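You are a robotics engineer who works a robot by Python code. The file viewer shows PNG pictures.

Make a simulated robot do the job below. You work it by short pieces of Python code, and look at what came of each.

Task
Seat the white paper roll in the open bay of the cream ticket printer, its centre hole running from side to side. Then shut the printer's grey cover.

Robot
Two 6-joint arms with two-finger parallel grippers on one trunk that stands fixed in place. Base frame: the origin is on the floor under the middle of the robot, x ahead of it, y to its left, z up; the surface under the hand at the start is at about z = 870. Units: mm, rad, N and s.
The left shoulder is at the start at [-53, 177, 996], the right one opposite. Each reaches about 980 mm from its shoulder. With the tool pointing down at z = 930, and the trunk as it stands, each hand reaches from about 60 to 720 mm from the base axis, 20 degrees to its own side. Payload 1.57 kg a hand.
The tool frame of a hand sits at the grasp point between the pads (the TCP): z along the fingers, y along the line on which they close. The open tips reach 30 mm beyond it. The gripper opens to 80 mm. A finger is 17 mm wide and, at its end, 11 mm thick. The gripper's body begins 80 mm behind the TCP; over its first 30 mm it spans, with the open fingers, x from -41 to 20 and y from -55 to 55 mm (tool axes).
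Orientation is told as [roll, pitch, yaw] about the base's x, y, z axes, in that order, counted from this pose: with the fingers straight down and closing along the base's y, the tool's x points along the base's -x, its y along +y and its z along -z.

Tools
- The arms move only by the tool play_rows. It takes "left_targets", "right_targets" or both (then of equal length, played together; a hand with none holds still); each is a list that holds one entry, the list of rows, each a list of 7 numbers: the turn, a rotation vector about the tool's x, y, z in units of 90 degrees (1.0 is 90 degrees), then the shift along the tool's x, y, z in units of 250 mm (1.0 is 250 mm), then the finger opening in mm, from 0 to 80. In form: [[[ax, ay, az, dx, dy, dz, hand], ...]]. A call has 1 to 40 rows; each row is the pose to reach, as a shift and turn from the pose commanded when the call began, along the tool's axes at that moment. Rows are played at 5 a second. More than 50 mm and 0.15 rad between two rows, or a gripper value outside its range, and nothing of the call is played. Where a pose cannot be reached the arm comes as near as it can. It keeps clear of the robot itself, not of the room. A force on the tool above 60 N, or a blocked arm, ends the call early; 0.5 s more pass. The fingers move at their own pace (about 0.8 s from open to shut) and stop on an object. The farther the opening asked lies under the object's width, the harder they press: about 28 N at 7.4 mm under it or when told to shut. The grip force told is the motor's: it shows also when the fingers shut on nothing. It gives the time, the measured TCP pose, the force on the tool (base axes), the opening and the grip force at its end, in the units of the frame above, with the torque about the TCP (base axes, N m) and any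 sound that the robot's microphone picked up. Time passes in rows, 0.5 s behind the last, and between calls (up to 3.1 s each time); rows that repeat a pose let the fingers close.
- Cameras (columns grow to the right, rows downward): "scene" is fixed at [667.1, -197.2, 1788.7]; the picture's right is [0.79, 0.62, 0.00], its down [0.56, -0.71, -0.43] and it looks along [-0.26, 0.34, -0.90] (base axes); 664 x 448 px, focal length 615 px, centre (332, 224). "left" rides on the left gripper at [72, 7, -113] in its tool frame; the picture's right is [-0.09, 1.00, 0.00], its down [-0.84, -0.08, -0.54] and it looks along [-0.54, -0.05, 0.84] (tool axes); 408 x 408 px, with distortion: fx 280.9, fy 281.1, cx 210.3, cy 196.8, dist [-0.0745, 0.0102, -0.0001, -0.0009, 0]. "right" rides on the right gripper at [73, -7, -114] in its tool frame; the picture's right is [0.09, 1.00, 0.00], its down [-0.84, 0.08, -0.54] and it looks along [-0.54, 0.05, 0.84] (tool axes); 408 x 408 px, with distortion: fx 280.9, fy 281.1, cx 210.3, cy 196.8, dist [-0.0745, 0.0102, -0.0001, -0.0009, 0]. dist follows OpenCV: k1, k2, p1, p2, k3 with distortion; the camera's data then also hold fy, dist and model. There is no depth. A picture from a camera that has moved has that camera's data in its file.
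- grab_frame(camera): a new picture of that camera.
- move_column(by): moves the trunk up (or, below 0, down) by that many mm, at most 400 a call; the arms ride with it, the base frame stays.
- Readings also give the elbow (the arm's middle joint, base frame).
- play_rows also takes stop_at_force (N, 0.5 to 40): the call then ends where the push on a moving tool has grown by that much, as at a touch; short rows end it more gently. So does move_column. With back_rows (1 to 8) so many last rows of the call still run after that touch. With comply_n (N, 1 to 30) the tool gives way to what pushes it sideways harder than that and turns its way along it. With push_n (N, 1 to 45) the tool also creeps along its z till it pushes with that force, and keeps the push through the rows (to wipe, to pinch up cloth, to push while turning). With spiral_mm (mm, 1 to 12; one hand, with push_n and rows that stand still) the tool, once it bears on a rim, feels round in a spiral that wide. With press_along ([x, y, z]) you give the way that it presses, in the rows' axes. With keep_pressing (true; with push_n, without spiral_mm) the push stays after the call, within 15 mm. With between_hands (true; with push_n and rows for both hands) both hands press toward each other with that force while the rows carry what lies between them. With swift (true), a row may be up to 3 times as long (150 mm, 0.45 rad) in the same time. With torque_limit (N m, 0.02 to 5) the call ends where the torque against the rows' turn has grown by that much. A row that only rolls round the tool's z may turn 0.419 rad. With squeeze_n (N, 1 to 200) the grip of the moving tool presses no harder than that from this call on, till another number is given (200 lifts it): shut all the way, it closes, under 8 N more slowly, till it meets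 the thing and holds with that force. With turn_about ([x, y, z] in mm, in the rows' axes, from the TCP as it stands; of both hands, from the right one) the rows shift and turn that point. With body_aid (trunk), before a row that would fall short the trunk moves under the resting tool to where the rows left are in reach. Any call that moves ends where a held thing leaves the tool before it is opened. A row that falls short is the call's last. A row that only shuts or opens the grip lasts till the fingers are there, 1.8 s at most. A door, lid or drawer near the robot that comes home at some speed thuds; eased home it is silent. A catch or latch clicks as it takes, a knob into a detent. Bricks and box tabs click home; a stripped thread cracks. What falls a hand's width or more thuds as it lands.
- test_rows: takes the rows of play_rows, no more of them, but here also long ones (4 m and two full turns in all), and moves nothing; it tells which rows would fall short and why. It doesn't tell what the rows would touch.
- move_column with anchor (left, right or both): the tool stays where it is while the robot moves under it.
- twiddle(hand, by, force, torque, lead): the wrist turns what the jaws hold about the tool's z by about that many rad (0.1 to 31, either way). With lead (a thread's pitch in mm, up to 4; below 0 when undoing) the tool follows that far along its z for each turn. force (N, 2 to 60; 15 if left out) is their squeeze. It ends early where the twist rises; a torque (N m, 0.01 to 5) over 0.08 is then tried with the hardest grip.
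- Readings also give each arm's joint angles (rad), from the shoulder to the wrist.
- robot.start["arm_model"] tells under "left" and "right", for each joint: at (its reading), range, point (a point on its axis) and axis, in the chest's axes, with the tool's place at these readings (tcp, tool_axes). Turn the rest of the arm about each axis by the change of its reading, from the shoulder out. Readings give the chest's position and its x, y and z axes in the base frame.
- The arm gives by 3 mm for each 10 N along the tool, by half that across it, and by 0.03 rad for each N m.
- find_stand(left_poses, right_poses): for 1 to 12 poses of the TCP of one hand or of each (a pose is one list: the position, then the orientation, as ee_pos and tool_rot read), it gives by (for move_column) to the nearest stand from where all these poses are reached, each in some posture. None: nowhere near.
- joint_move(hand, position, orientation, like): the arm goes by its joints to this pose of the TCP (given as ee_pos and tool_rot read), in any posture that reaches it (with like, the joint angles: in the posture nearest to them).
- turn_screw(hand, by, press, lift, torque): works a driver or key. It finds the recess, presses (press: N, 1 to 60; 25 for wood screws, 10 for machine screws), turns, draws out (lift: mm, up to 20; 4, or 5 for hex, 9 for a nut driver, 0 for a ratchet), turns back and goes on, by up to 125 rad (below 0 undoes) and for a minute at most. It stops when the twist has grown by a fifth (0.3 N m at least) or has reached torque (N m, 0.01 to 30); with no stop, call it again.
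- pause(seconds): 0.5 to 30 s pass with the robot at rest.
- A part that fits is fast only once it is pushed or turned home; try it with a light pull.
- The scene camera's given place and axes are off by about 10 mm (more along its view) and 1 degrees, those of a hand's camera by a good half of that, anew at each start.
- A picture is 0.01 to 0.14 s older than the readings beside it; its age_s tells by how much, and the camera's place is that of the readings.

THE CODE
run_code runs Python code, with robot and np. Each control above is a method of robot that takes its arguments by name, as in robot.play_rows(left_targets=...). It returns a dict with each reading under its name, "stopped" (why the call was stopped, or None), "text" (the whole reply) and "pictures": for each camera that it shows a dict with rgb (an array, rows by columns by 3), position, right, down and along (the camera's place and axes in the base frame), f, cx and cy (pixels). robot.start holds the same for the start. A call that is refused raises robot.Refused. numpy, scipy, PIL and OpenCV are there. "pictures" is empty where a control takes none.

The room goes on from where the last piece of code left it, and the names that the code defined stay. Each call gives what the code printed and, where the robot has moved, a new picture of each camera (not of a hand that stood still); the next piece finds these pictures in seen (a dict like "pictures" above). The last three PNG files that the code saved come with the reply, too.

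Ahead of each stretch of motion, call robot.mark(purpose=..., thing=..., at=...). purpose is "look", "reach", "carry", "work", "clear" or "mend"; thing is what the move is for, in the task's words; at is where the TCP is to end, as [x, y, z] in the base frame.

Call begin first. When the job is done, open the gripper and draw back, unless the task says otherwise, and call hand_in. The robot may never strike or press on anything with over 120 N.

Request:
begin()

```text
The code runs in /workdir/runs/start0.
t: 0.0
left_ee_pos: [455.6, 183.0, 1228.5]
left_tool_rot: [0.0, 0.001, 0.001]
left_contact_force: [-0.6, 0.4, -0.1]
left_wrist_torque: [0.04, -0.01, -0.04]
left_gripper_width: 80.1
left_finger_force: 0.1
left_joint angles: [0.014, 0.246, 0.0, 0.942, 0.002, 1.431, -0.014]
left_elbow: [75.0, 180.0, 1313.5]
right_ee_pos: [377.9, -167.6, 1254.2]
right_tool_rot: [0.001, 0.0, 0.0]
right_contact_force: [1.1, -0.3, 0.3]
right_wrist_torque: [0.03, -0.01, 0.01]
right_gripper_width: 79.8
right_finger_force: 0.0
right_joint angles: [-0.026, 0.023, 0.0, 0.923, -0.003, 1.431, 0.026]
right_elbow: [3.1, -178.8, 1332.9]
trunk travel left (down, up): [-278.0, 50.0]
chest position: [-82.1, 0.4, 999.5]
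chest axes: [[0.9903, 0.0, -0.1392], [0.0, 1.0, 0.0], [0.1392, 0.0, 0.9903]]
at 0 s; pictures: scene, right, left
```

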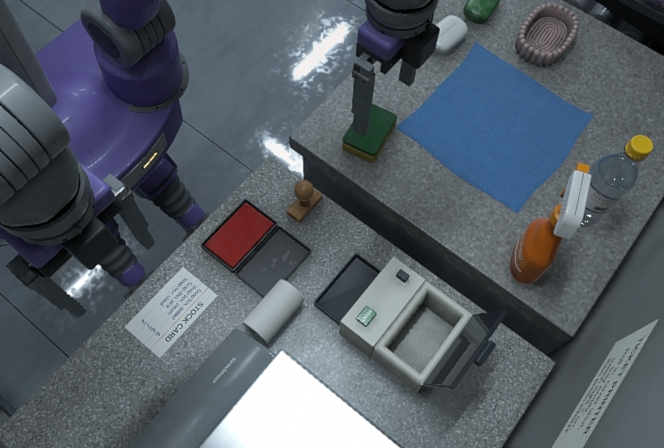

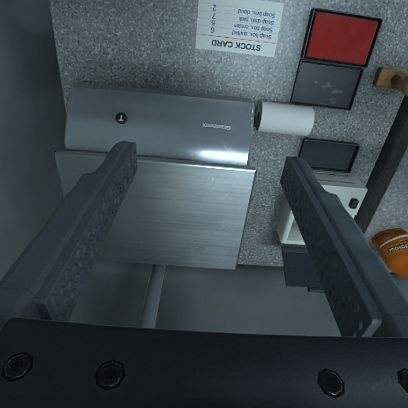

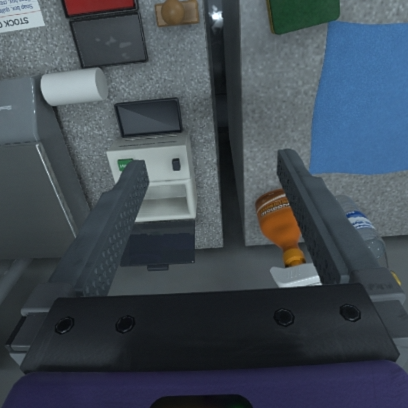

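```python
from PIL import Image
import cv2, json
P=robot.start['pictures']
for k,v in P.items():
    print(k,{a:(b if a!='rgb' else b.shape) for a,b in v.items()})
print(robot.start['arm_model'])
print(robot.start.keys())
def crop(p,box,s,name):
    im=Image.fromarray(p['rgb']).crop(box)
    im=im.resize((im.width*s,im.height*s),Image.BICUBIC); im.save(name)
crop(P['scene'],(220,230,520,430),4,'a.png')
crop(P['left'],(20,50,240,290),4,'b.png')
crop(P['right'],(208,80,408,310),4,'c.png')
```

```text
scene {'position': array([ 667.1, -197.2, 1788.7]), 'right': array([0.7876, 0.6162, 0.    ]), 'down': array([ 0.5575, -0.7125, -0.4262]), 'along': array([-0.2626,  0.3356, -0.9046]), 'f': 615.4, 'cx': 332.0, 'cy': 224.0, 'age_s': 0.04, 'rgb': (448, 664, 3)}
right {'position': array([ 306.8, -173.2, 1369.4]), 'right': array([-0.0931,  0.9957, -0.0015]), 'down': array([0.837 , 0.079 , 0.5415]), 'along': array([ 0.5392,  0.0492, -0.8407]), 'f': 280.9, 'cx': 210.3, 'cy': 196.8, 'fy': 281.1, 'dist': array([-0.0745,  0.0102, -0.0001, -0.0009,  0.    ]), 'model': 'radial', 'age_s': 0.024, 'rgb': (408, 408, 3)}
left {'position': array([ 383. ,  188.8, 1340.4]), 'right': array([9.300e-02, 9.957e-01, 9.000e-04]), 'down': array([ 0.8372, -0.0787,  0.5413]), 'along': array([ 0.539 , -0.0495, -0.8409]), 'f': 280.9, 'cx': 210.3, 'cy': 196.8, 'fy': 281.1, 'dist': array([-0.0745,  0.0102, -0.0001, -0.0009,  0.    ]), 'model': 'radial', 'age_s': 0.033, 'rgb': (408, 408, 3)}
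{'left': {'at': [0.01449, 0.24662, 0.0, 0.94178, 0.00192, 1.43117, -0.01449], 'range': [[-2.25147, 2.25147], [-0.90757, 1.46608], [0.0, 0.0], [0.48869, 2.9147], [-2.86234, 2.86234], [-2.00713, 2.00713], [-3.00197, 3.00197]], 'point': [[30.0, 176.6, -161.9], [30.0, 176.6, 0.0], [55.1, 176.9, 99.8], [113.8, 177.8, 332.8], [369.9, 181.5, 519.2], [469.9, 182.9, 519.2], [479.0, 182.9, 454.8]], 'axis': [[0.0, 0.0, 1.0], [0.0, 0.0, 0.0], [0.0, 0.0, 0.0], [0.0, 0.0, 0.0], [-0.9999, -0.0144, 0.0], [-0.0144, 0.9999, -0.002], [-0.1391, 0.0, 0.9903]], 'slides': [False, False, False, False, False, False, False], 'tcp': [500.5, 182.9, 301.3], 'tool_axes': [[-0.9903, 0.0, -0.1391], [0.0, 1.0, 0.0], [0.1391, 0.0, -0.9903]]}, 'right': {'at': [-0.02583, 0.02234, 0.0, 0.92328, -0.00367, 1.43082, 0.02601], 'range': [[-2.25147, 2.25147], [-0.90757, 1.46608], [0.0, 0.0], [0.48869, 2.9147], [-2.86234, 2.86234], [-2.00713, 2.00713], [-3.00197, 3.00197]], 'point': [[30.0, -176.6, -161.9], [30.0, -176.6, 0.0], [32.3, -176.5, 102.9], [37.7, -176.4, 343.1], [290.3, -169.8, 534.2], [390.3, -167.3, 534.2], [399.3, -167.3, 469.8]], 'axis': [[0.0, 0.0, -1.0], [0.0, 0.0, 0.0], [0.0, 0.0, 0.0], [0.0, 0.0, 0.0], [0.9997, 0.0258, 0.0], [-0.0258, 0.9997, -0.0037], [0.1395, -0.0001, -0.9902]], 'slides': [False, False, False, False, False, False, False], 'tcp': [421.0, -167.3, 316.3], 'tool_axes': [[-0.9902, 0.0, -0.1395], [0.0, 1.0, -0.0001], [0.1395, -0.0001, -0.9902]]}}
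dict_keys(['stopped', 'text', 't', 'left_ee_pos', 'left_tool_rot', 'left_contact_force', 'left_wrist_torque', 'left_gripper_width', 'left_finger_force', 'left_joint angles', 'left_elbow', 'right_ee_pos', 'right_tool_rot', 'right_contact_force', 'right_wrist_torque', 'right_gripper_width', 'right_finger_force', 'right_joint angles', 'right_elbow', 'trunk travel left (down, up)', 'chest position', 'chest axes', 'pictures', 'arm_model'])
at 0 s; pictures: a.png, b.png, c.png
```

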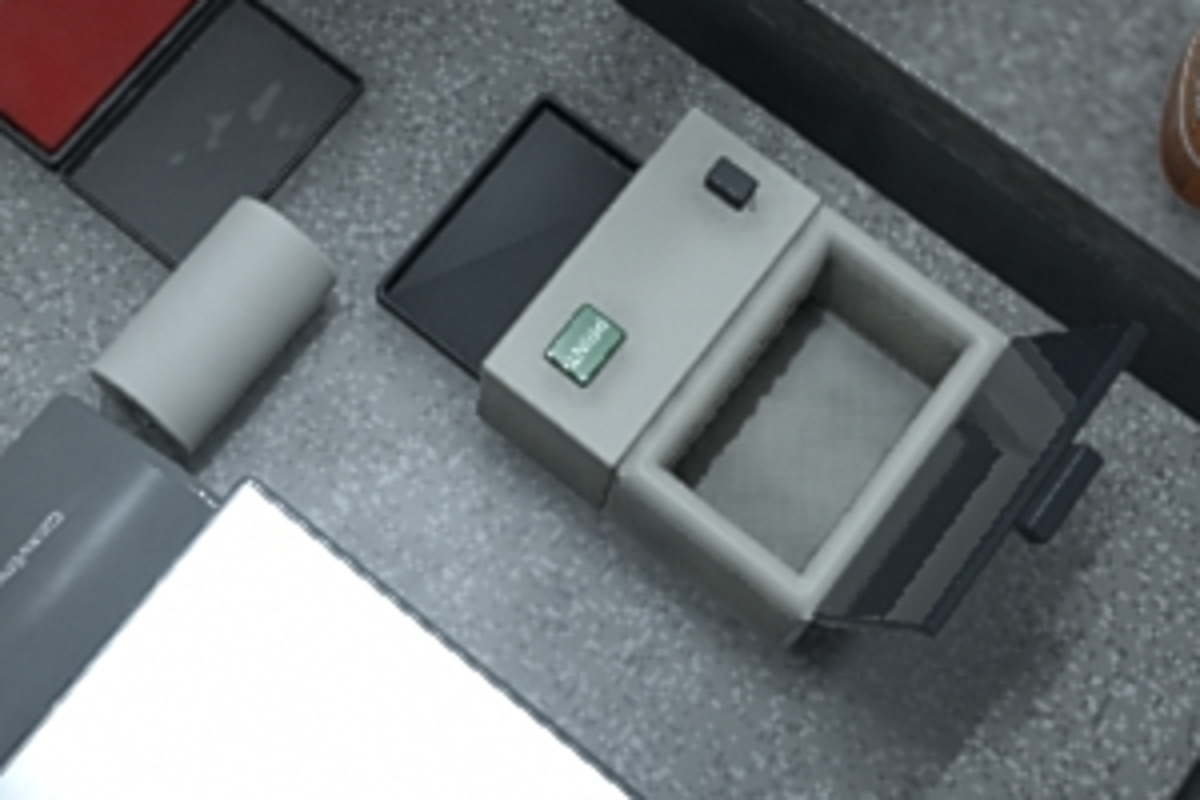

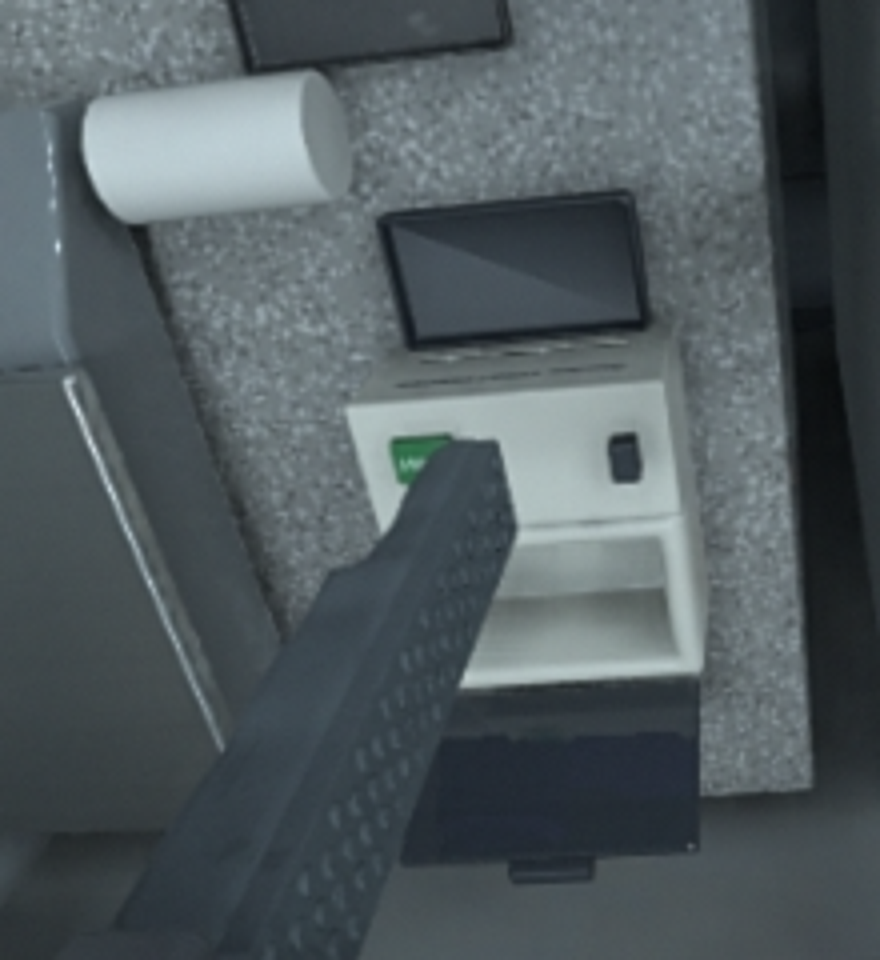

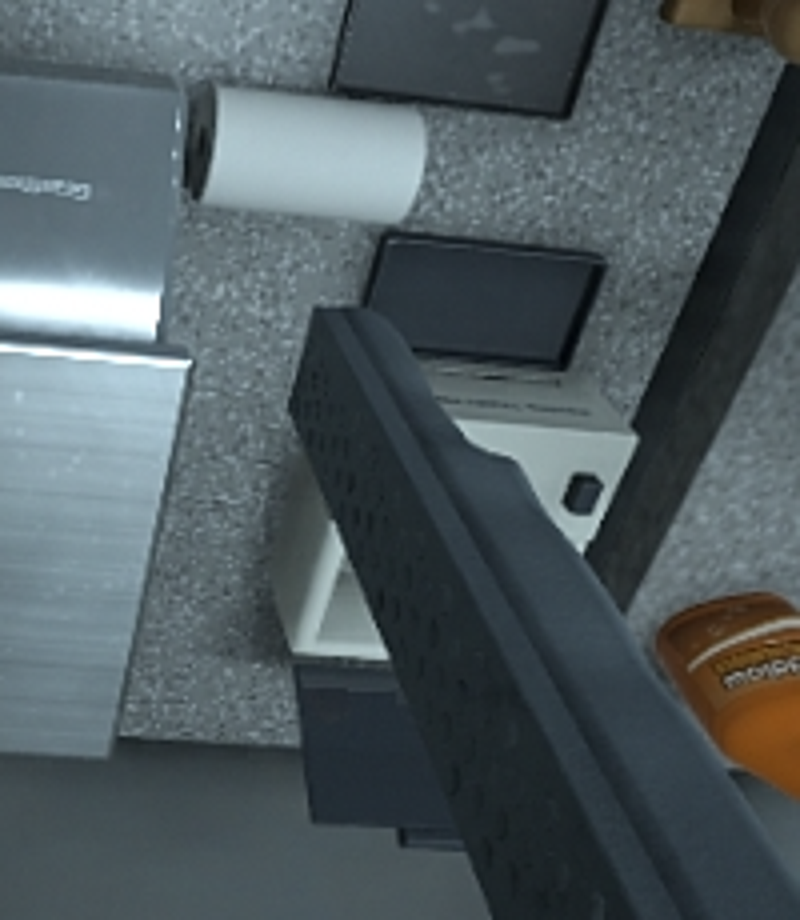

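```python
def ray(p,u,v):
    if 'dist' in p:
        K=np.array([[p['f'],0,p['cx']],[0,p['fy'],p['cy']],[0,0,1]])
        x,y=cv2.undistortPoints(np.array([[[u,v]]],float),K,np.array(p['dist'],float))[0,0]
    else:
        x=(u-p['cx'])/p['f']; y=(v-p['cy'])/p['f']
    d=x*np.array(p['right'])+y*np.array(p['down'])+np.array(p['along'])
    return np.array(p['position'],float),d/np.linalg.norm(d)
def proj(p,X):
    X=np.atleast_2d(np.array(X,float))-p['position']
    x=X@p['right']/(X@p['along']); y=X@p['down']/(X@p['along'])
    if 'dist' in p:
        k1,k2,p1,p2,k3=p['dist']; r2=x*x+y*y; s=1+k1*r2+k2*r2*r2+k3*r2**3
        x,y=x*s+2*p1*x*y+p2*(r2+2*x*x), y*s+p1*(r2+2*y*y)+2*p2*x*y
    return np.c_[x*p['f']+p['cx'],y*p.get('fy',p['f'])+p['cy']]
def onz(p,u,v,z):
    o,d=ray(p,u,v); return o+d*(z-o[2])/d[2]
def tri(obs):
    A=np.zeros((3,3));b=np.zeros(3);R=[ray(*o) for o in obs]
    for o,d in R:
        M=np.eye(3)-np.outer(d,d);A+=M;b+=M@o
    X=np.linalg.solve(A,b)
    return X.round(1),[round(float(np.linalg.norm(np.cross(X-o,d))),1) for o,d in R]
S=lambda X,Y:(P['scene'],220+X/4-.5,230+Y/4-.5)
L=lambda X,Y:(P['left'],20+X/4-.5,50+Y/4-.5)
Rr=lambda X,Y:(P['right'],208+X/4-.5,80+Y/4-.5)
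pts={
'top front +y':[S(697,108),L(663,380),Rr(637,436)],
'top front -y':[S(483,366),L(347,407)],
'black btn':[S(732,180),L(625,457),Rr(585,493)],
'tray front +y':[S(546,95),L(633,190),Rr(606,257)],
'tray front -y':[S(378,295),L(380,214),Rr(384,233)],
'pad corner +y':[S(364,82),L(511,43),Rr(570,118)],
'rear top +y':[S(1008,340),L(702,672)],
'rear top -y':[S(810,617),Rr(293,655)],
'cover tip +y':[S(1143,325),L(697,851)],
'cover tip -y':[S(932,634),L(402,864),Rr(311,823)],
'tab +y':[S(1100,457),L(594,880)],
'tab -y':[S(1040,542),L(511,882),Rr(402,845)],
'bay rear -y':[S(800,578),Rr(316,641)],
'bay rear +y':[S(972,343),L(681,655)],
'bay front +y':[S(830,240),L(664,537)],
'scale corner':[S(250,480),L(72,378),Rr(191,362)],
}
for k,v in pts.items(): print(k,*tri(v))
crop(P['scene'],(540,300,664,448),6,'a.png')
im=Image.open('a.png').rotate(125,expand=True);im.save('a.png')
```

```text
top front +y [533.2 132.2 947.9] [6.6, 7.5, 2.6]
top front -y [531.6   9.4 945.9] [9.0, 9.0]
black btn [560.4 114.4 955.1] [6.4, 7.1, 2.6]
tray front +y [474.5 123.2 887. ] [8.1, 9.8, 3.0]
tray front -y [474.5  18.1 881.9] [9.5, 10.2, 4.1]
pad corner +y [415.   84.8 882.9] [10.0, 11.7, 2.5]
rear top +y [668.9 130.4 949. ] [6.6, 6.6]
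rear top -y [ 6.650e+02 -9.000e-01  9.587e+02] [0.5, 0.5]
cover tip +y [ 699.2  129.8 1026.9] [4.6, 4.6]
cover tip -y [ 702.8    6.1 1024.4] [6.4, 6.8, 5.7]
tab +y [ 711.8   85.7 1025.9] [5.7, 5.7]
tab -y [ 712.6   50.3 1027.6] [6.2, 6.1, 4.2]
bay rear -y [655.    7.9 958.8] [0.3, 0.3]
bay rear +y [659.7 122.2 947.8] [6.9, 6.9]
bay front +y [599.5 122.9 949.3] [7.7, 7.7]
scale corner [501.6 -79.3 970.7] [10.2, 9.6, 5.3]
at 0 s; pictures: a.png
```

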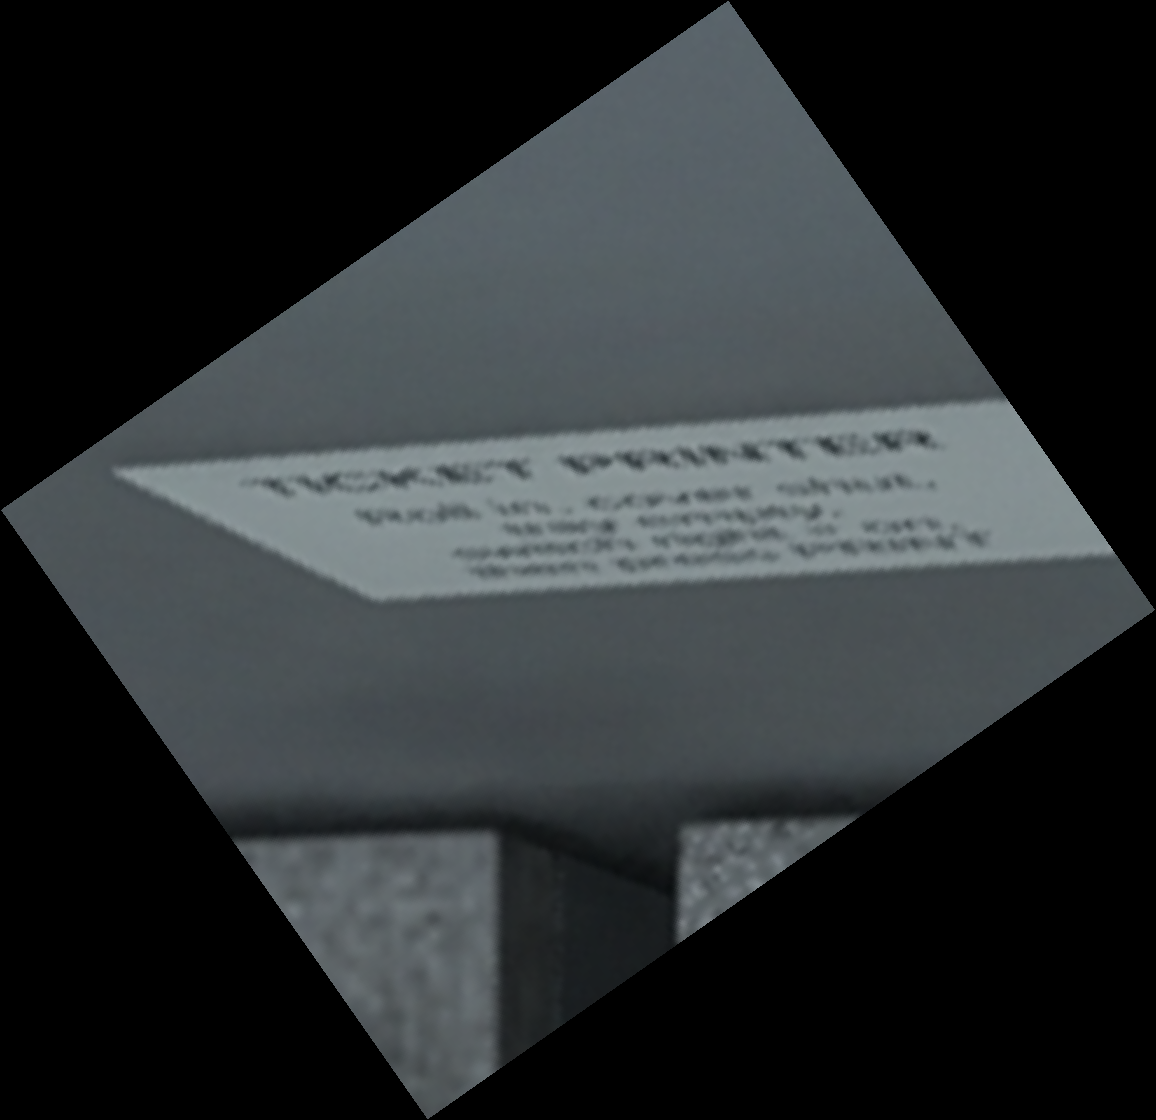

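```python
def avg(cam,n=6):
    fr=[robot.grab_frame(camera=cam)['pictures'][cam] for i in range(n)]
    p=dict(fr[-1]); p['rgb']=np.mean([f['rgb'].astype(float) for f in fr],0).round().astype(np.uint8); return p
P0={c:avg(c) for c in ['scene','left','right']}
from PIL import ImageDraw
def crop(p,box,s,name,gamma=1.0,pts=None,lines=None,grid=0):
    a=(255*(p['rgb']/255.)**gamma).astype(np.uint8)
    im=Image.fromarray(a).crop(box)
    im=im.resize((im.width*s,im.height*s),Image.BICUBIC)
    d=ImageDraw.Draw(im)
    f=lambda q:((q[0]+.5-box[0])*s,(q[1]+.5-box[1])*s)
    if pts is not None:
        for q in proj(p,pts):
            x,y=f(q); d.ellipse([x-2,y-2,x+2,y+2],fill=(255,0,0))
    if lines is not None:
        for ln in lines:
            d.line([f(q) for q in proj(p,ln)],fill=(255,0,0),width=1)
    im.save(name)
crop(P0['scene'],(230,265,330,365),10,'a.png',0.8)
crop(P0['left'],(0,0,408,408),3,'b.png',0.7)
crop(P0['right'],(0,0,408,408),3,'c.png',0.7)
```

```text
at 0 s; pictures: a.png, b.png, c.png
```

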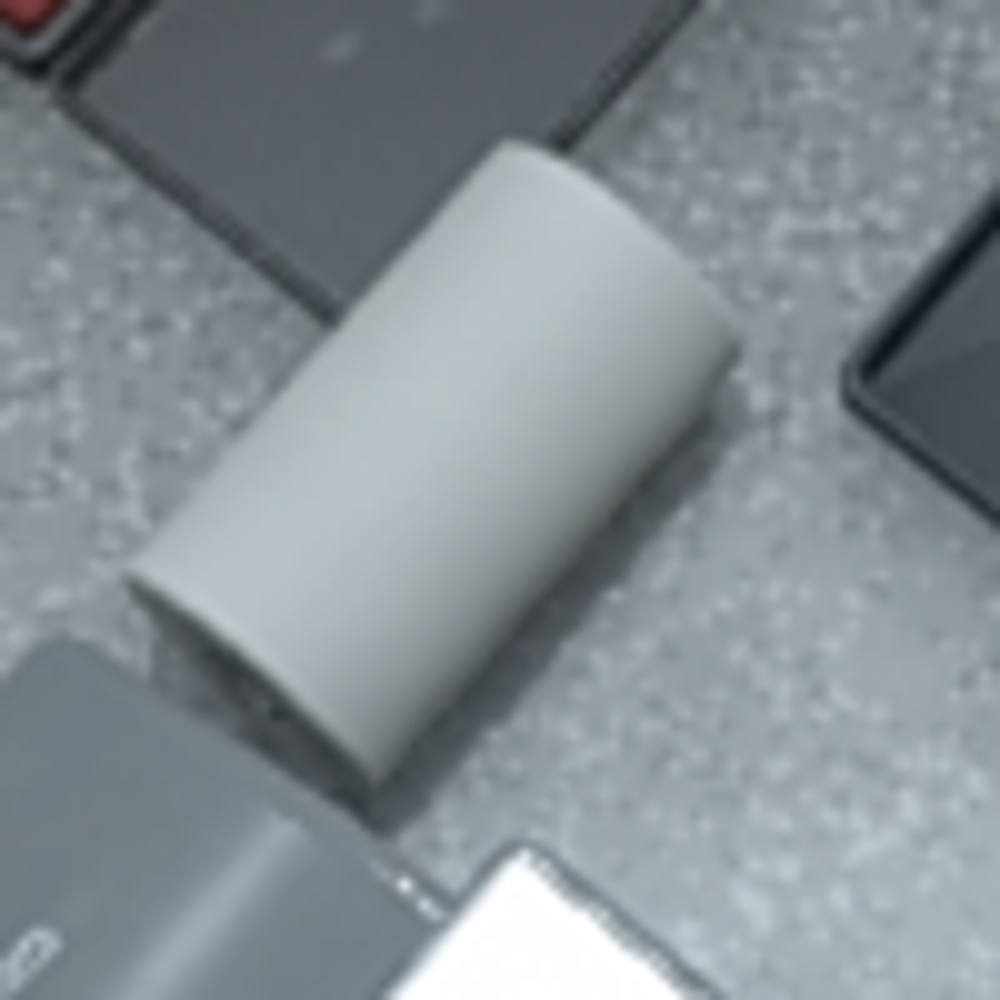

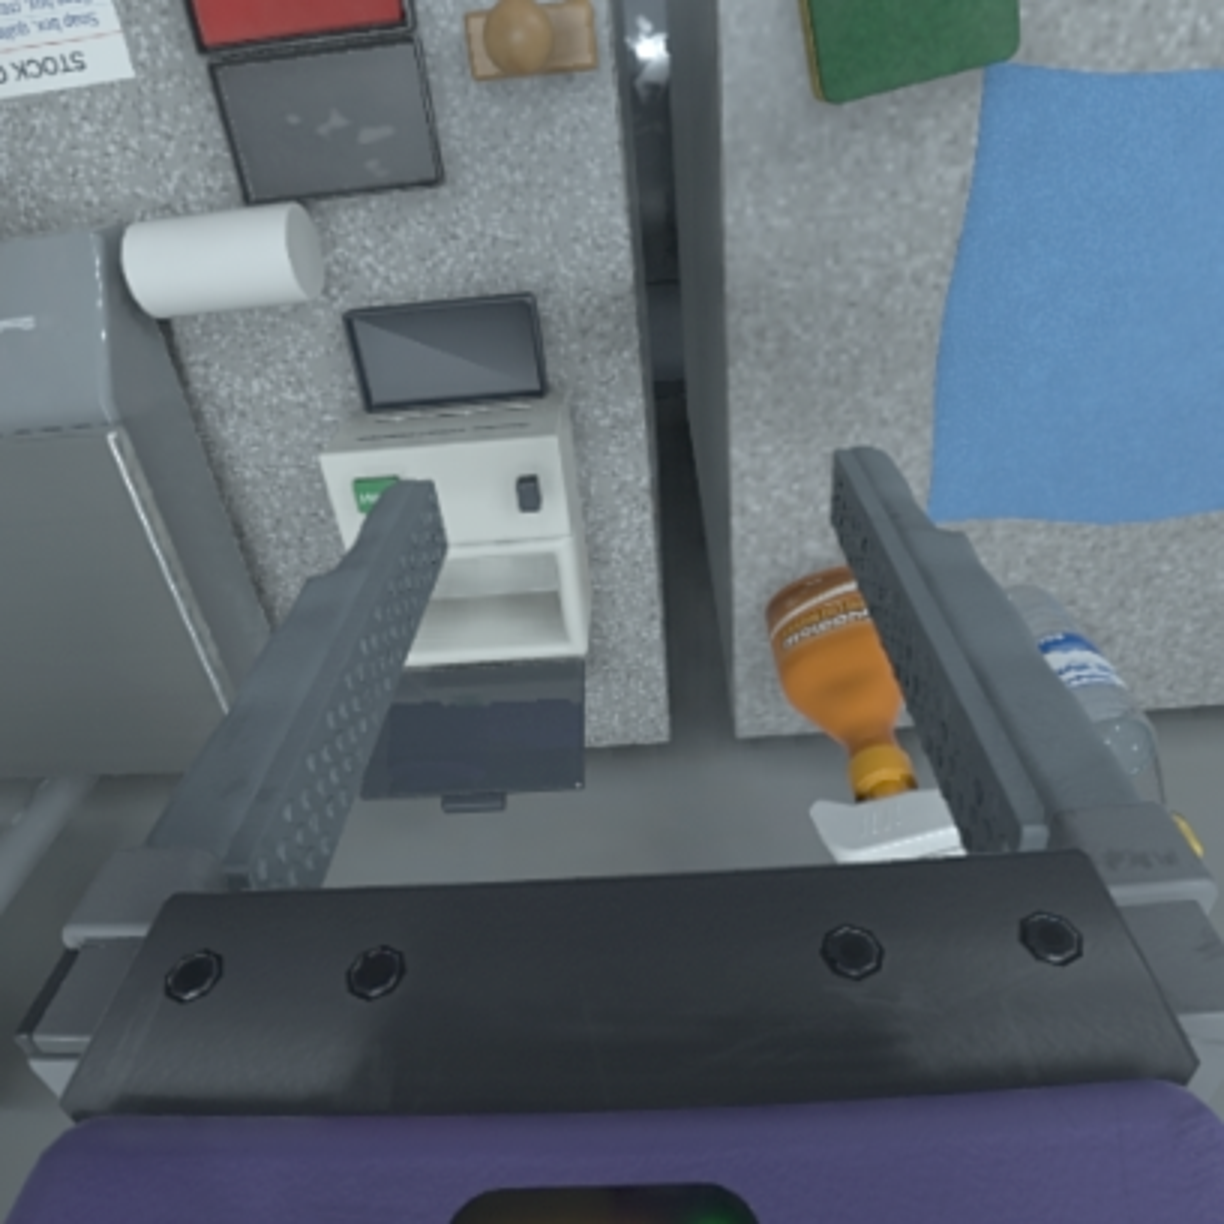

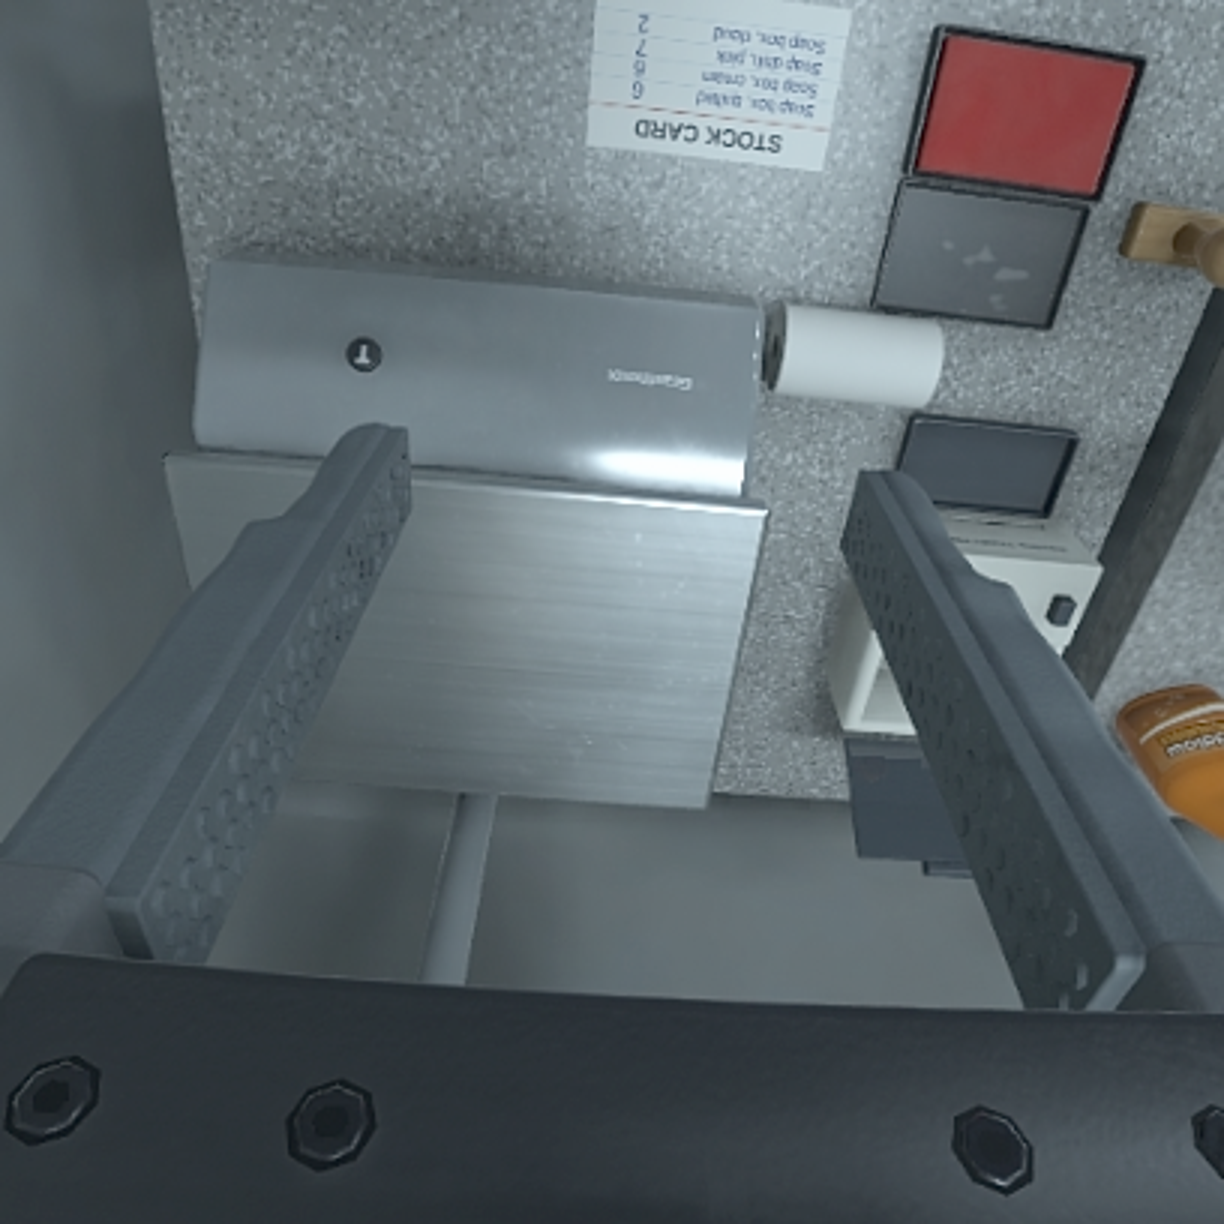

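```python
crop(P0['scene'],(20,150,340,370),4,'a.png',0.7)
crop(P0['scene'],(300,0,600,220),4,'b.png',0.7)
crop(P0['scene'],(330,245,510,405),7,'c.png',0.7)
```

```text
at 0 s; pictures: a.png, b.png, c.png
```

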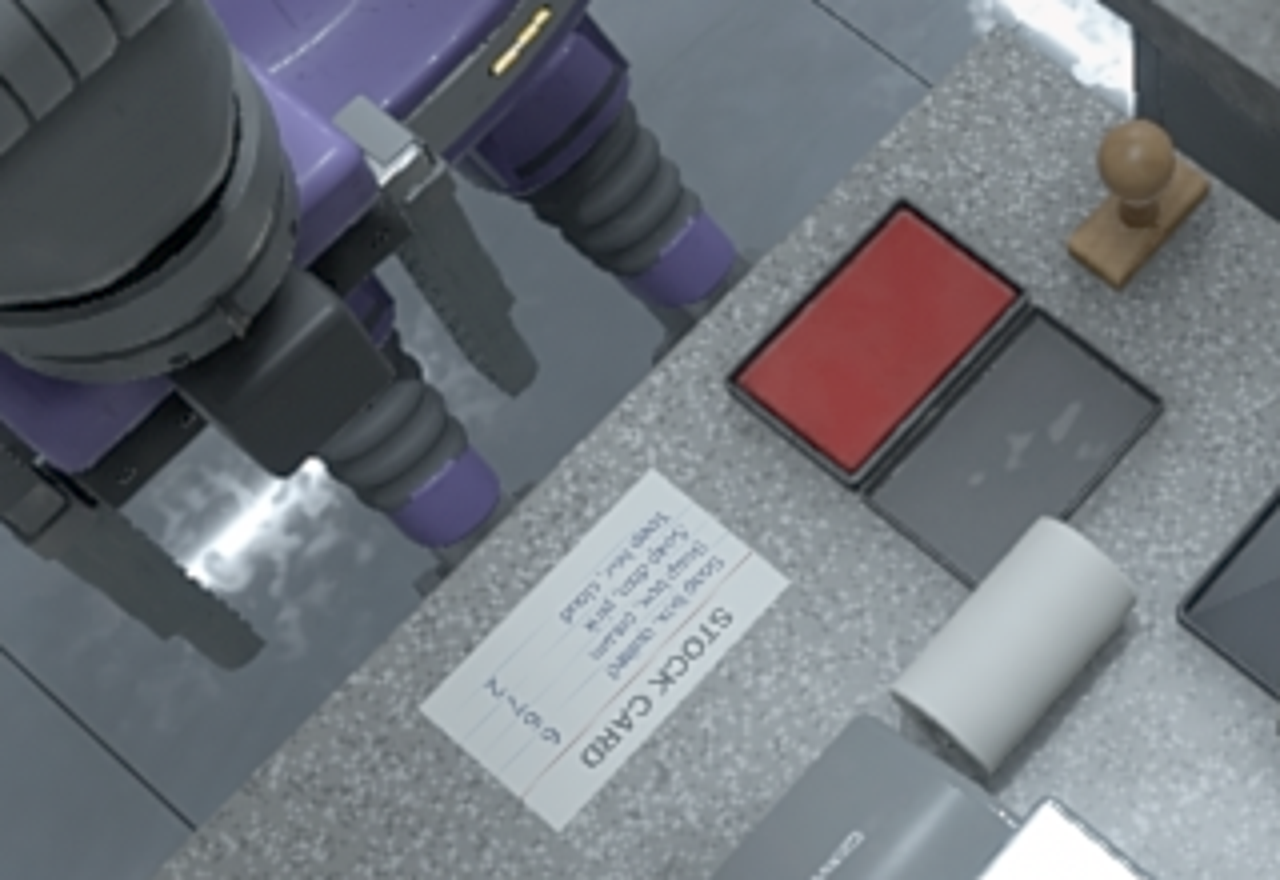

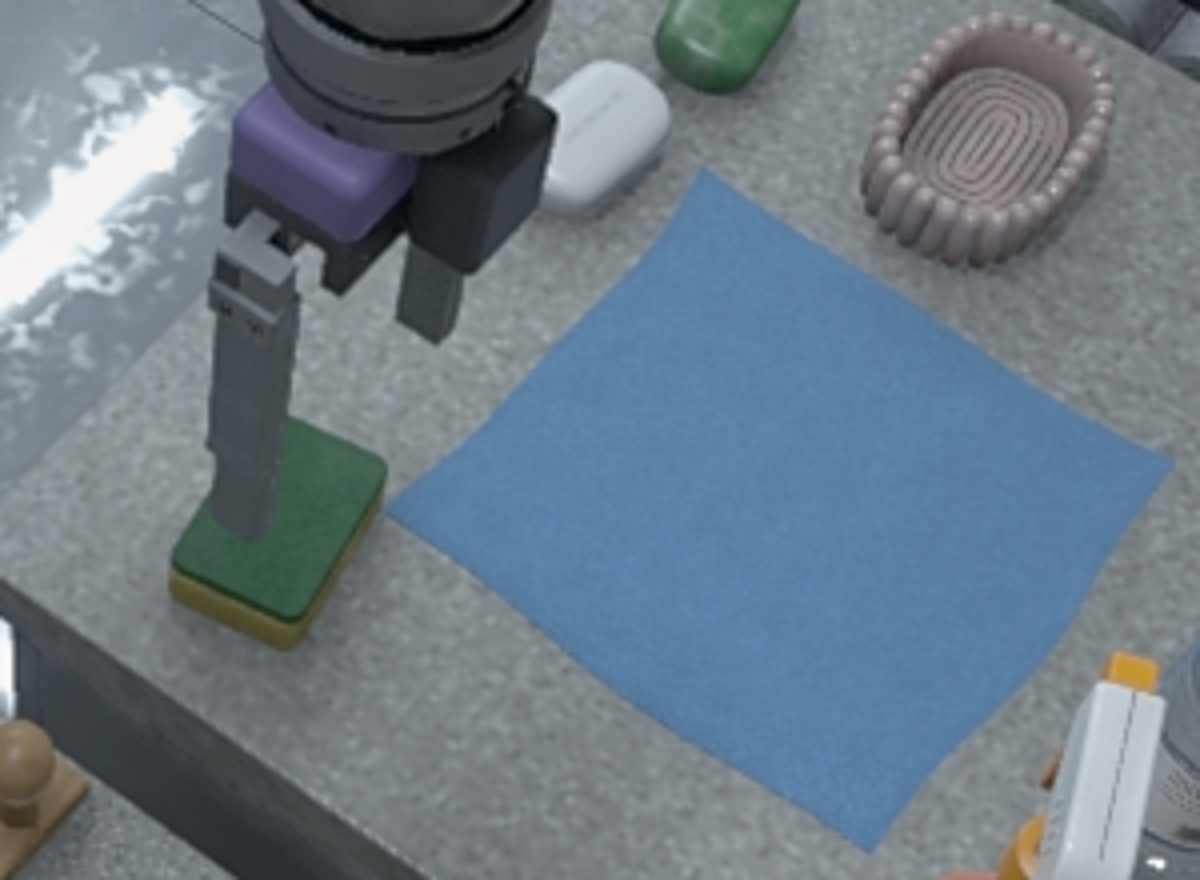

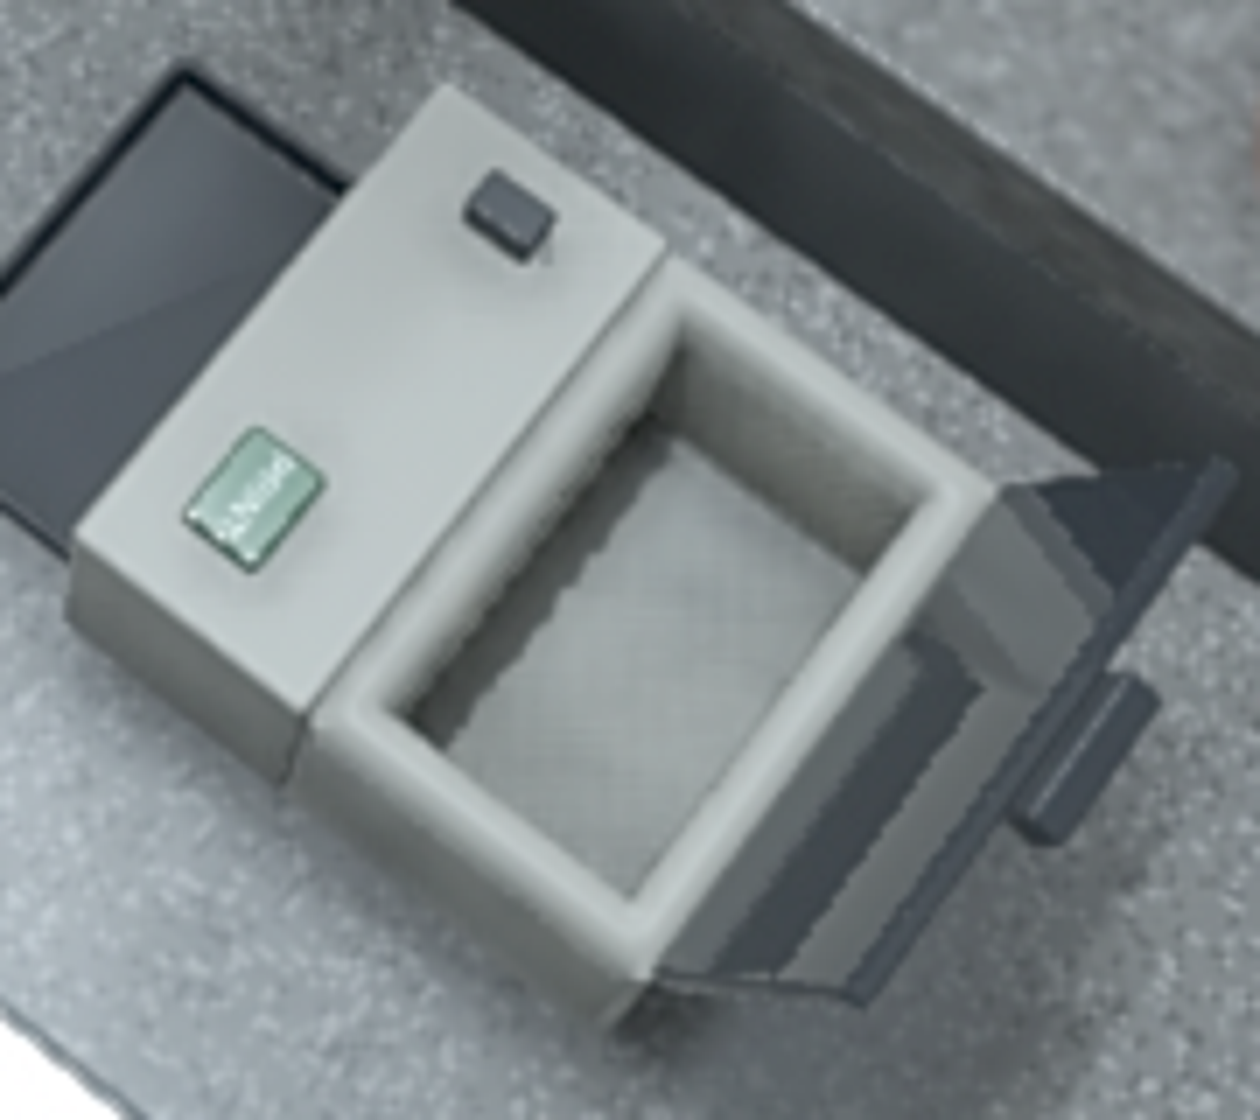

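```python
from scipy.spatial.transform import Rotation as Rot
from scipy.optimize import least_squares
R0=np.diag([-1.,1,-1])
def Rtool(rpy): return Rot.from_euler('xyz',rpy).as_matrix()@R0
def rpy_of(R): return Rot.from_matrix(R@R0).as_euler('xyz')
for c in P0: P0[c]['cam']=c
def corr(p,e):
    q=dict(p); C=np.c_[p['right'],p['down'],p['along']]
    C2=C@Rot.from_rotvec(np.radians(e[3:6])).as_matrix()
    q['position']=p['position']+C@e[:3]; q['right'],q['down'],q['along']=C2.T; return q
def mk(p,x0,y0,s): return lambda X,Y:(p,x0+X/s-.5,y0+Y/s-.5)
S=mk(P0['scene'],220,230,4);L=mk(P0['left'],20,50,4);Rr=mk(P0['right'],208,80,4)
Sa=mk(P0['scene'],20,150,4);Sb=mk(P0['scene'],300,0,4);Sc=mk(P0['scene'],330,245,7)
L3=mk(P0['left'],0,0,3);R3=mk(P0['right'],0,0,3);S1=mk(P0['scene'],0,0,1)
pts={
'top front +y':[Sc(447,82),L(663,380),Rr(638,436)],
'top front -y':[Sc(74,534),L(347,407)],
'top mid +y':[Sc(668,243),L(680,514)],
'black btn':[Sc(510,210),L(625,459),Rr(586,495)],
'tray front +y':[Sc(185,60),L(634,189),Rr(607,256)],
'tray front -y':[Sa(1177,614),L(378,213),Rr(383,232)],
'pad corner +y':[Sa(1165,402),L3(444,181),R3(1052,329)],
'pad corner -y':[L3(246,204),R3(871,308)],
'pad lid -y':[Sa(862,497),L3(208,62),R3(900,178)],
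'red1':[Sa(851,472),L3(205,47),R3(916,169)],
'red2':[Sa(1017,295),L3(404,24),R3(1095,194)],
'red3':[Sa(904,211),R3(1135,65)],
'red4':[Sa(738,380),R3(946,36)],
'spot':[Sa(976,478),L3(293,120),R3(948,246)],
'card1':[Sa(791,581),L3(134,77),R3(822,170)],
'card2':[Sa(557,831),R3(587,145)],
'card3':[Sa(652,468),R3(851,10)],
'cover tip +y':[Sc(1236,462),L(698,851)],
'cover tip -y':[Sc(864,1006),L(402,865),Rr(311,824)],
'stamp':[Sa(1119,283),L3(474,78),R3(1130,258)],
'cloth1':[Sb(386,508),L3(986,63)],
'cloth2':[Sb(872,854),L3(928,520)],
'scale corner':[Sa(1052,797),R3(768,511)],
}
st=robot.start
T0={h:(np.array(st[h+'_ee_pos']),Rtool(st[h+'_tool_rot'])) for h in ['left','right']}
# tool-frame points: (hand, function of shape params, observation, sigma)
def toolobs(g):
    hw,zt,zp,sx,sz,s1,s2,hw2=g
    return [('left',[hw,-40,zt],L3(433,481)),('left',[-hw,-40,zt],L3(447,547)),('left',[hw,40,zt],L3(835,451)),('left',[-hw,40,zt],L3(832,520)),
    ('right',[hw,-40,zt],R3(406,428)),('right',[-hw,-40,zt],R3(411,507)),('right',[hw,40,zt],R3(860,472)),('right',[-hw,40,zt],R3(840,545)),
    ('left',[hw2,40,zp],L3(1022,828)),('left',[hw2,-40,zp],L3(243,875)),('right',[hw2,-40,zp],R3(137,898)),('right',[hw2,40,zp],R3(1120,953)),
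    ('left',[sx,-s2,sz],L3(193,975)),('left',[sx,-s1,sz],L3(376,972)),('left',[sx,s1,sz],L3(852,951)),('left',[sx,s2,sz],L3(1052,938)),
    ('right',[sx,-s2,sz],R3(52,1099)),('right',[sx,-s1,sz],R3(331,1124)),('right',[sx,s1,sz],R3(993,1149)),
    ('left',[-hw,40,zt],Sb(437,344)),('left',[hw,40,zt],Sb(396,318)),('right',[-hw,40,zt],Sa(515,397)),('right',[-hw,-40,zt],Sa(265,648))]
cams=['scene','left','right']
def bundle(pts,extra=None):
    names=list(pts)
    def res(x):
        E={c:x[6*i:6*i+6] for i,c in enumerate(cams)}; g=x[18:26]; X=x[26:].reshape(-1,3)
        r=[E['scene']/[8,8,15,.8,.8,.8],E['left']/[5,5,8,.5,.5,.5],E['right']/[5,5,8,.5,.5,.5],[(g[0]-8.5)/1,(g[1]-30)/.5,(g[7]-8.5)/1]]
        for n,Xi in zip(names,X):
            for p,u,v in pts[n]:
                r.append((proj(corr(p,E[p['cam']]),Xi)[0]-[u,v])/.5)
            if n.startswith('card'): r.append([(Xi[2]-870.5)/4])
        for h,q,(p,u,v) in toolobs(g):
            Xw=T0[h][0]+T0[h][1]@np.array(q)
            r.append((proj(corr(p,E[p['cam']]),Xw)[0]-[u,v])/1.2)
        return np.concatenate(r)
    x0=np.r_[np.zeros(18),[8.5,30,-65,20,-88,18,33,8.5],np.concatenate([tri(pts[n])[0] for n in names])]
    s=least_squares(res,x0,loss='soft_l1')
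    E={c:s.x[6*i:6*i+6] for i,c in enumerate(cams)}
    print('rms',np.sqrt(np.mean(s.fun**2)),'max',abs(s.fun).max()); print({c:e.round(2) for c,e in E.items()},s.x[18:26].round(1))
    W=dict(zip(names,s.x[26:].reshape(-1,3)))
    for n in names: print(n,W[n].round(1))
    return E,W,s
np.set_printoptions(suppress=True,linewidth=150)
E,W,s=bundle(pts)
print(s.fun[-46:].round(1))
```

```text
rms 0.592180974058095 max 2.818649099262302
{'scene': array([ -0.61,  -0.07, -11.54,  -0.55,   0.67,  -0.84]), 'left': array([  0.83,   5.37, -12.31,   0.83,  -0.14,  -0.56]), 'right': array([-1.65, -0.12,  8.67, -0.04,  0.26, -0.02])} [  7.7  30.  -67.4  18.7 -87.2  17.9  32.8   8.2]
top front +y [539.7 133.9 937.2]
top front -y [539.3   5.3 937.2]
top mid +y [598.2 133.2 939. ]
black btn [568.3 115.5 945.6]
tray front +y [479.3 124.6 874.3]
tray front -y [479.1  15.4 874.7]
pad corner +y [418.6  84.3 873.2]
pad corner -y [418.8 -24.9 872.3]
pad lid -y [350.1 -24.5 871. ]
red1 [343.8 -20.3 880.1]
red2 [344.2  80.1 880.1]
red3 [281.4  79.6 879.4]
red4 [282.1 -20.7 881.9]
spot [381.   11.1 870.6]
card1 [351.3 -66.9 868.1]
card2 [ 351.3 -193.8  871.1]
card3 [276.2 -67.4 869.7]
cover tip +y [ 712.9  132.5 1019.9]
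cover tip -y [ 714.3    5.7 1017.9]
stamp [372.8 110.1 883.3]
cloth1 [385.3 364.5 870.4]
cloth2 [646.2 358.8 862.9]
scale corner [506.9 -82.6 969. ]
[ 0.5  0.2  0.8  0.4 -0.3 -0.1 -0.2  0.1  0.8  0.3  0.4  0.3 -0.1 -0.7  0.  -0.2  0.5 -0.7  0.8 -1.9 -0.2  0.5 -0.1  0.6 -0.   0.6 -0.2  0.4 -0.4
  0.2 -0.5 -0.2 -0.3 -0.1 -0.  -0.2  0.1 -0.3  0.3 -0.5  0.2 -0.6 -1.2  0.5  0.6 -1.7]
at 0 s; pictures: none, as the robot has not moved
```

```python
def C(p): return corr(p,E[p['cam']])
def Z(o,z): return onz(C(o[0]),o[1],o[2],z).round(1)
def T(*obs): return tri([(C(p),u,v) for p,u,v in obs])
Sr=mk(P0['scene'],230,265,10)
for q in [(125,578),(378,788),(503,142),(742,345)]: print('roll',Z(Sr(*q),893))
for n,q in dict(fl=(684,322),fr=(385,710),rr=(630,905),rl=(930,492),orl=(1000,487),orr=(645,975),ofr=(312,722),seam=(303,710)).items(): print(n,Z(Sc(*q),936))
print('floor corner',[Z(Sc(668,425),z) for z in (880,890,900,910)])
print('floor rear edge',[Z(L(665,588),z) for z in (880,890,900,910)])
print('floor side edge',[Z(Sc(860,575),z) for z in (880,890,900,910)])
print('tab',T(Sc(1160,700),L(594,880)),T(Sc(1052,848),L(511,882),Rr(402,845)))
print('scale',Z(Sa(862,713),890),Z(R3(758,300),890),Z(L3(165,322),870),Z(L3(270,630),870))
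print('table far',Z(L3(669,742),870),Z(S1(555,364),870))
def cyl(c,r,l,yaw=0,n=40):
    t=np.linspace(0,2*np.pi,n); a=np.array([-np.sin(yaw),np.cos(yaw),0]); b=np.array([np.cos(yaw),np.sin(yaw),0])
    ring=r*(np.outer(np.cos(t),b)+np.outer(np.sin(t),[0,0,1]))
    return [np.array(c)+ring+a*l/2,np.array(c)+ring-a*l/2]
ln=cyl([442,-27,893],23.5,80)
crop(C(P0['scene']),(230,265,330,365),8,'a.png',0.8,lines=ln)
crop(C(P0['left']),(20,50,130,130),8,'b.png',0.8,lines=ln)
crop(C(P0['right']),(230,80,340,160),8,'c.png',0.8,lines=ln)
```

```text
roll [418.4 -79.  893. ]
roll [469.1 -79.3 893. ]
roll [417.5   9.5 893. ]
roll [467.4   7.4 893. ]
fl [610.5 121.7 936. ]
fr [610.4  15.8 936. ]
rr [671.7  14.9 936. ]
rl [671.5 123.3 936. ]
orl [682.3 133.4 936. ]
orr [681.9   5.5 936. ]
ofr [600.3   4.6 936. ]
seam [597.4   5.4 936. ]
floor corner [array([617.6, 120.7, 880. ]), array([618.2, 117.2, 890. ]), array([618.8, 113.7, 900. ]), array([619.3, 110.2, 910. ])]
floor rear edge [array([670.2, 112.8, 880. ]), array([664.1, 114.5, 890. ]), array([658. , 116.1, 900. ]), array([651.9, 117.7, 910. ])]
floor side edge [array([670. , 119.1, 880. ]), array([670. , 115.6, 890. ]), array([670. , 112.1, 900. ]), array([670. , 108.6, 910. ])]
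tab (array([ 726.4,   85.9, 1019.2]), [0.3, 0.3]) (array([ 724.9,   51.1, 1019.6]), [1.0, 0.2, 1.2])
scale [415.  -91.4 890. ] [418.  -93.6 890. ] [475.2 -93.3 870. ] [691.7 -97.5 870. ]
table far [817.7 177.  870. ] [822.9 172.2 870. ]
at 0 s; pictures: a.png, b.png, c.png
```

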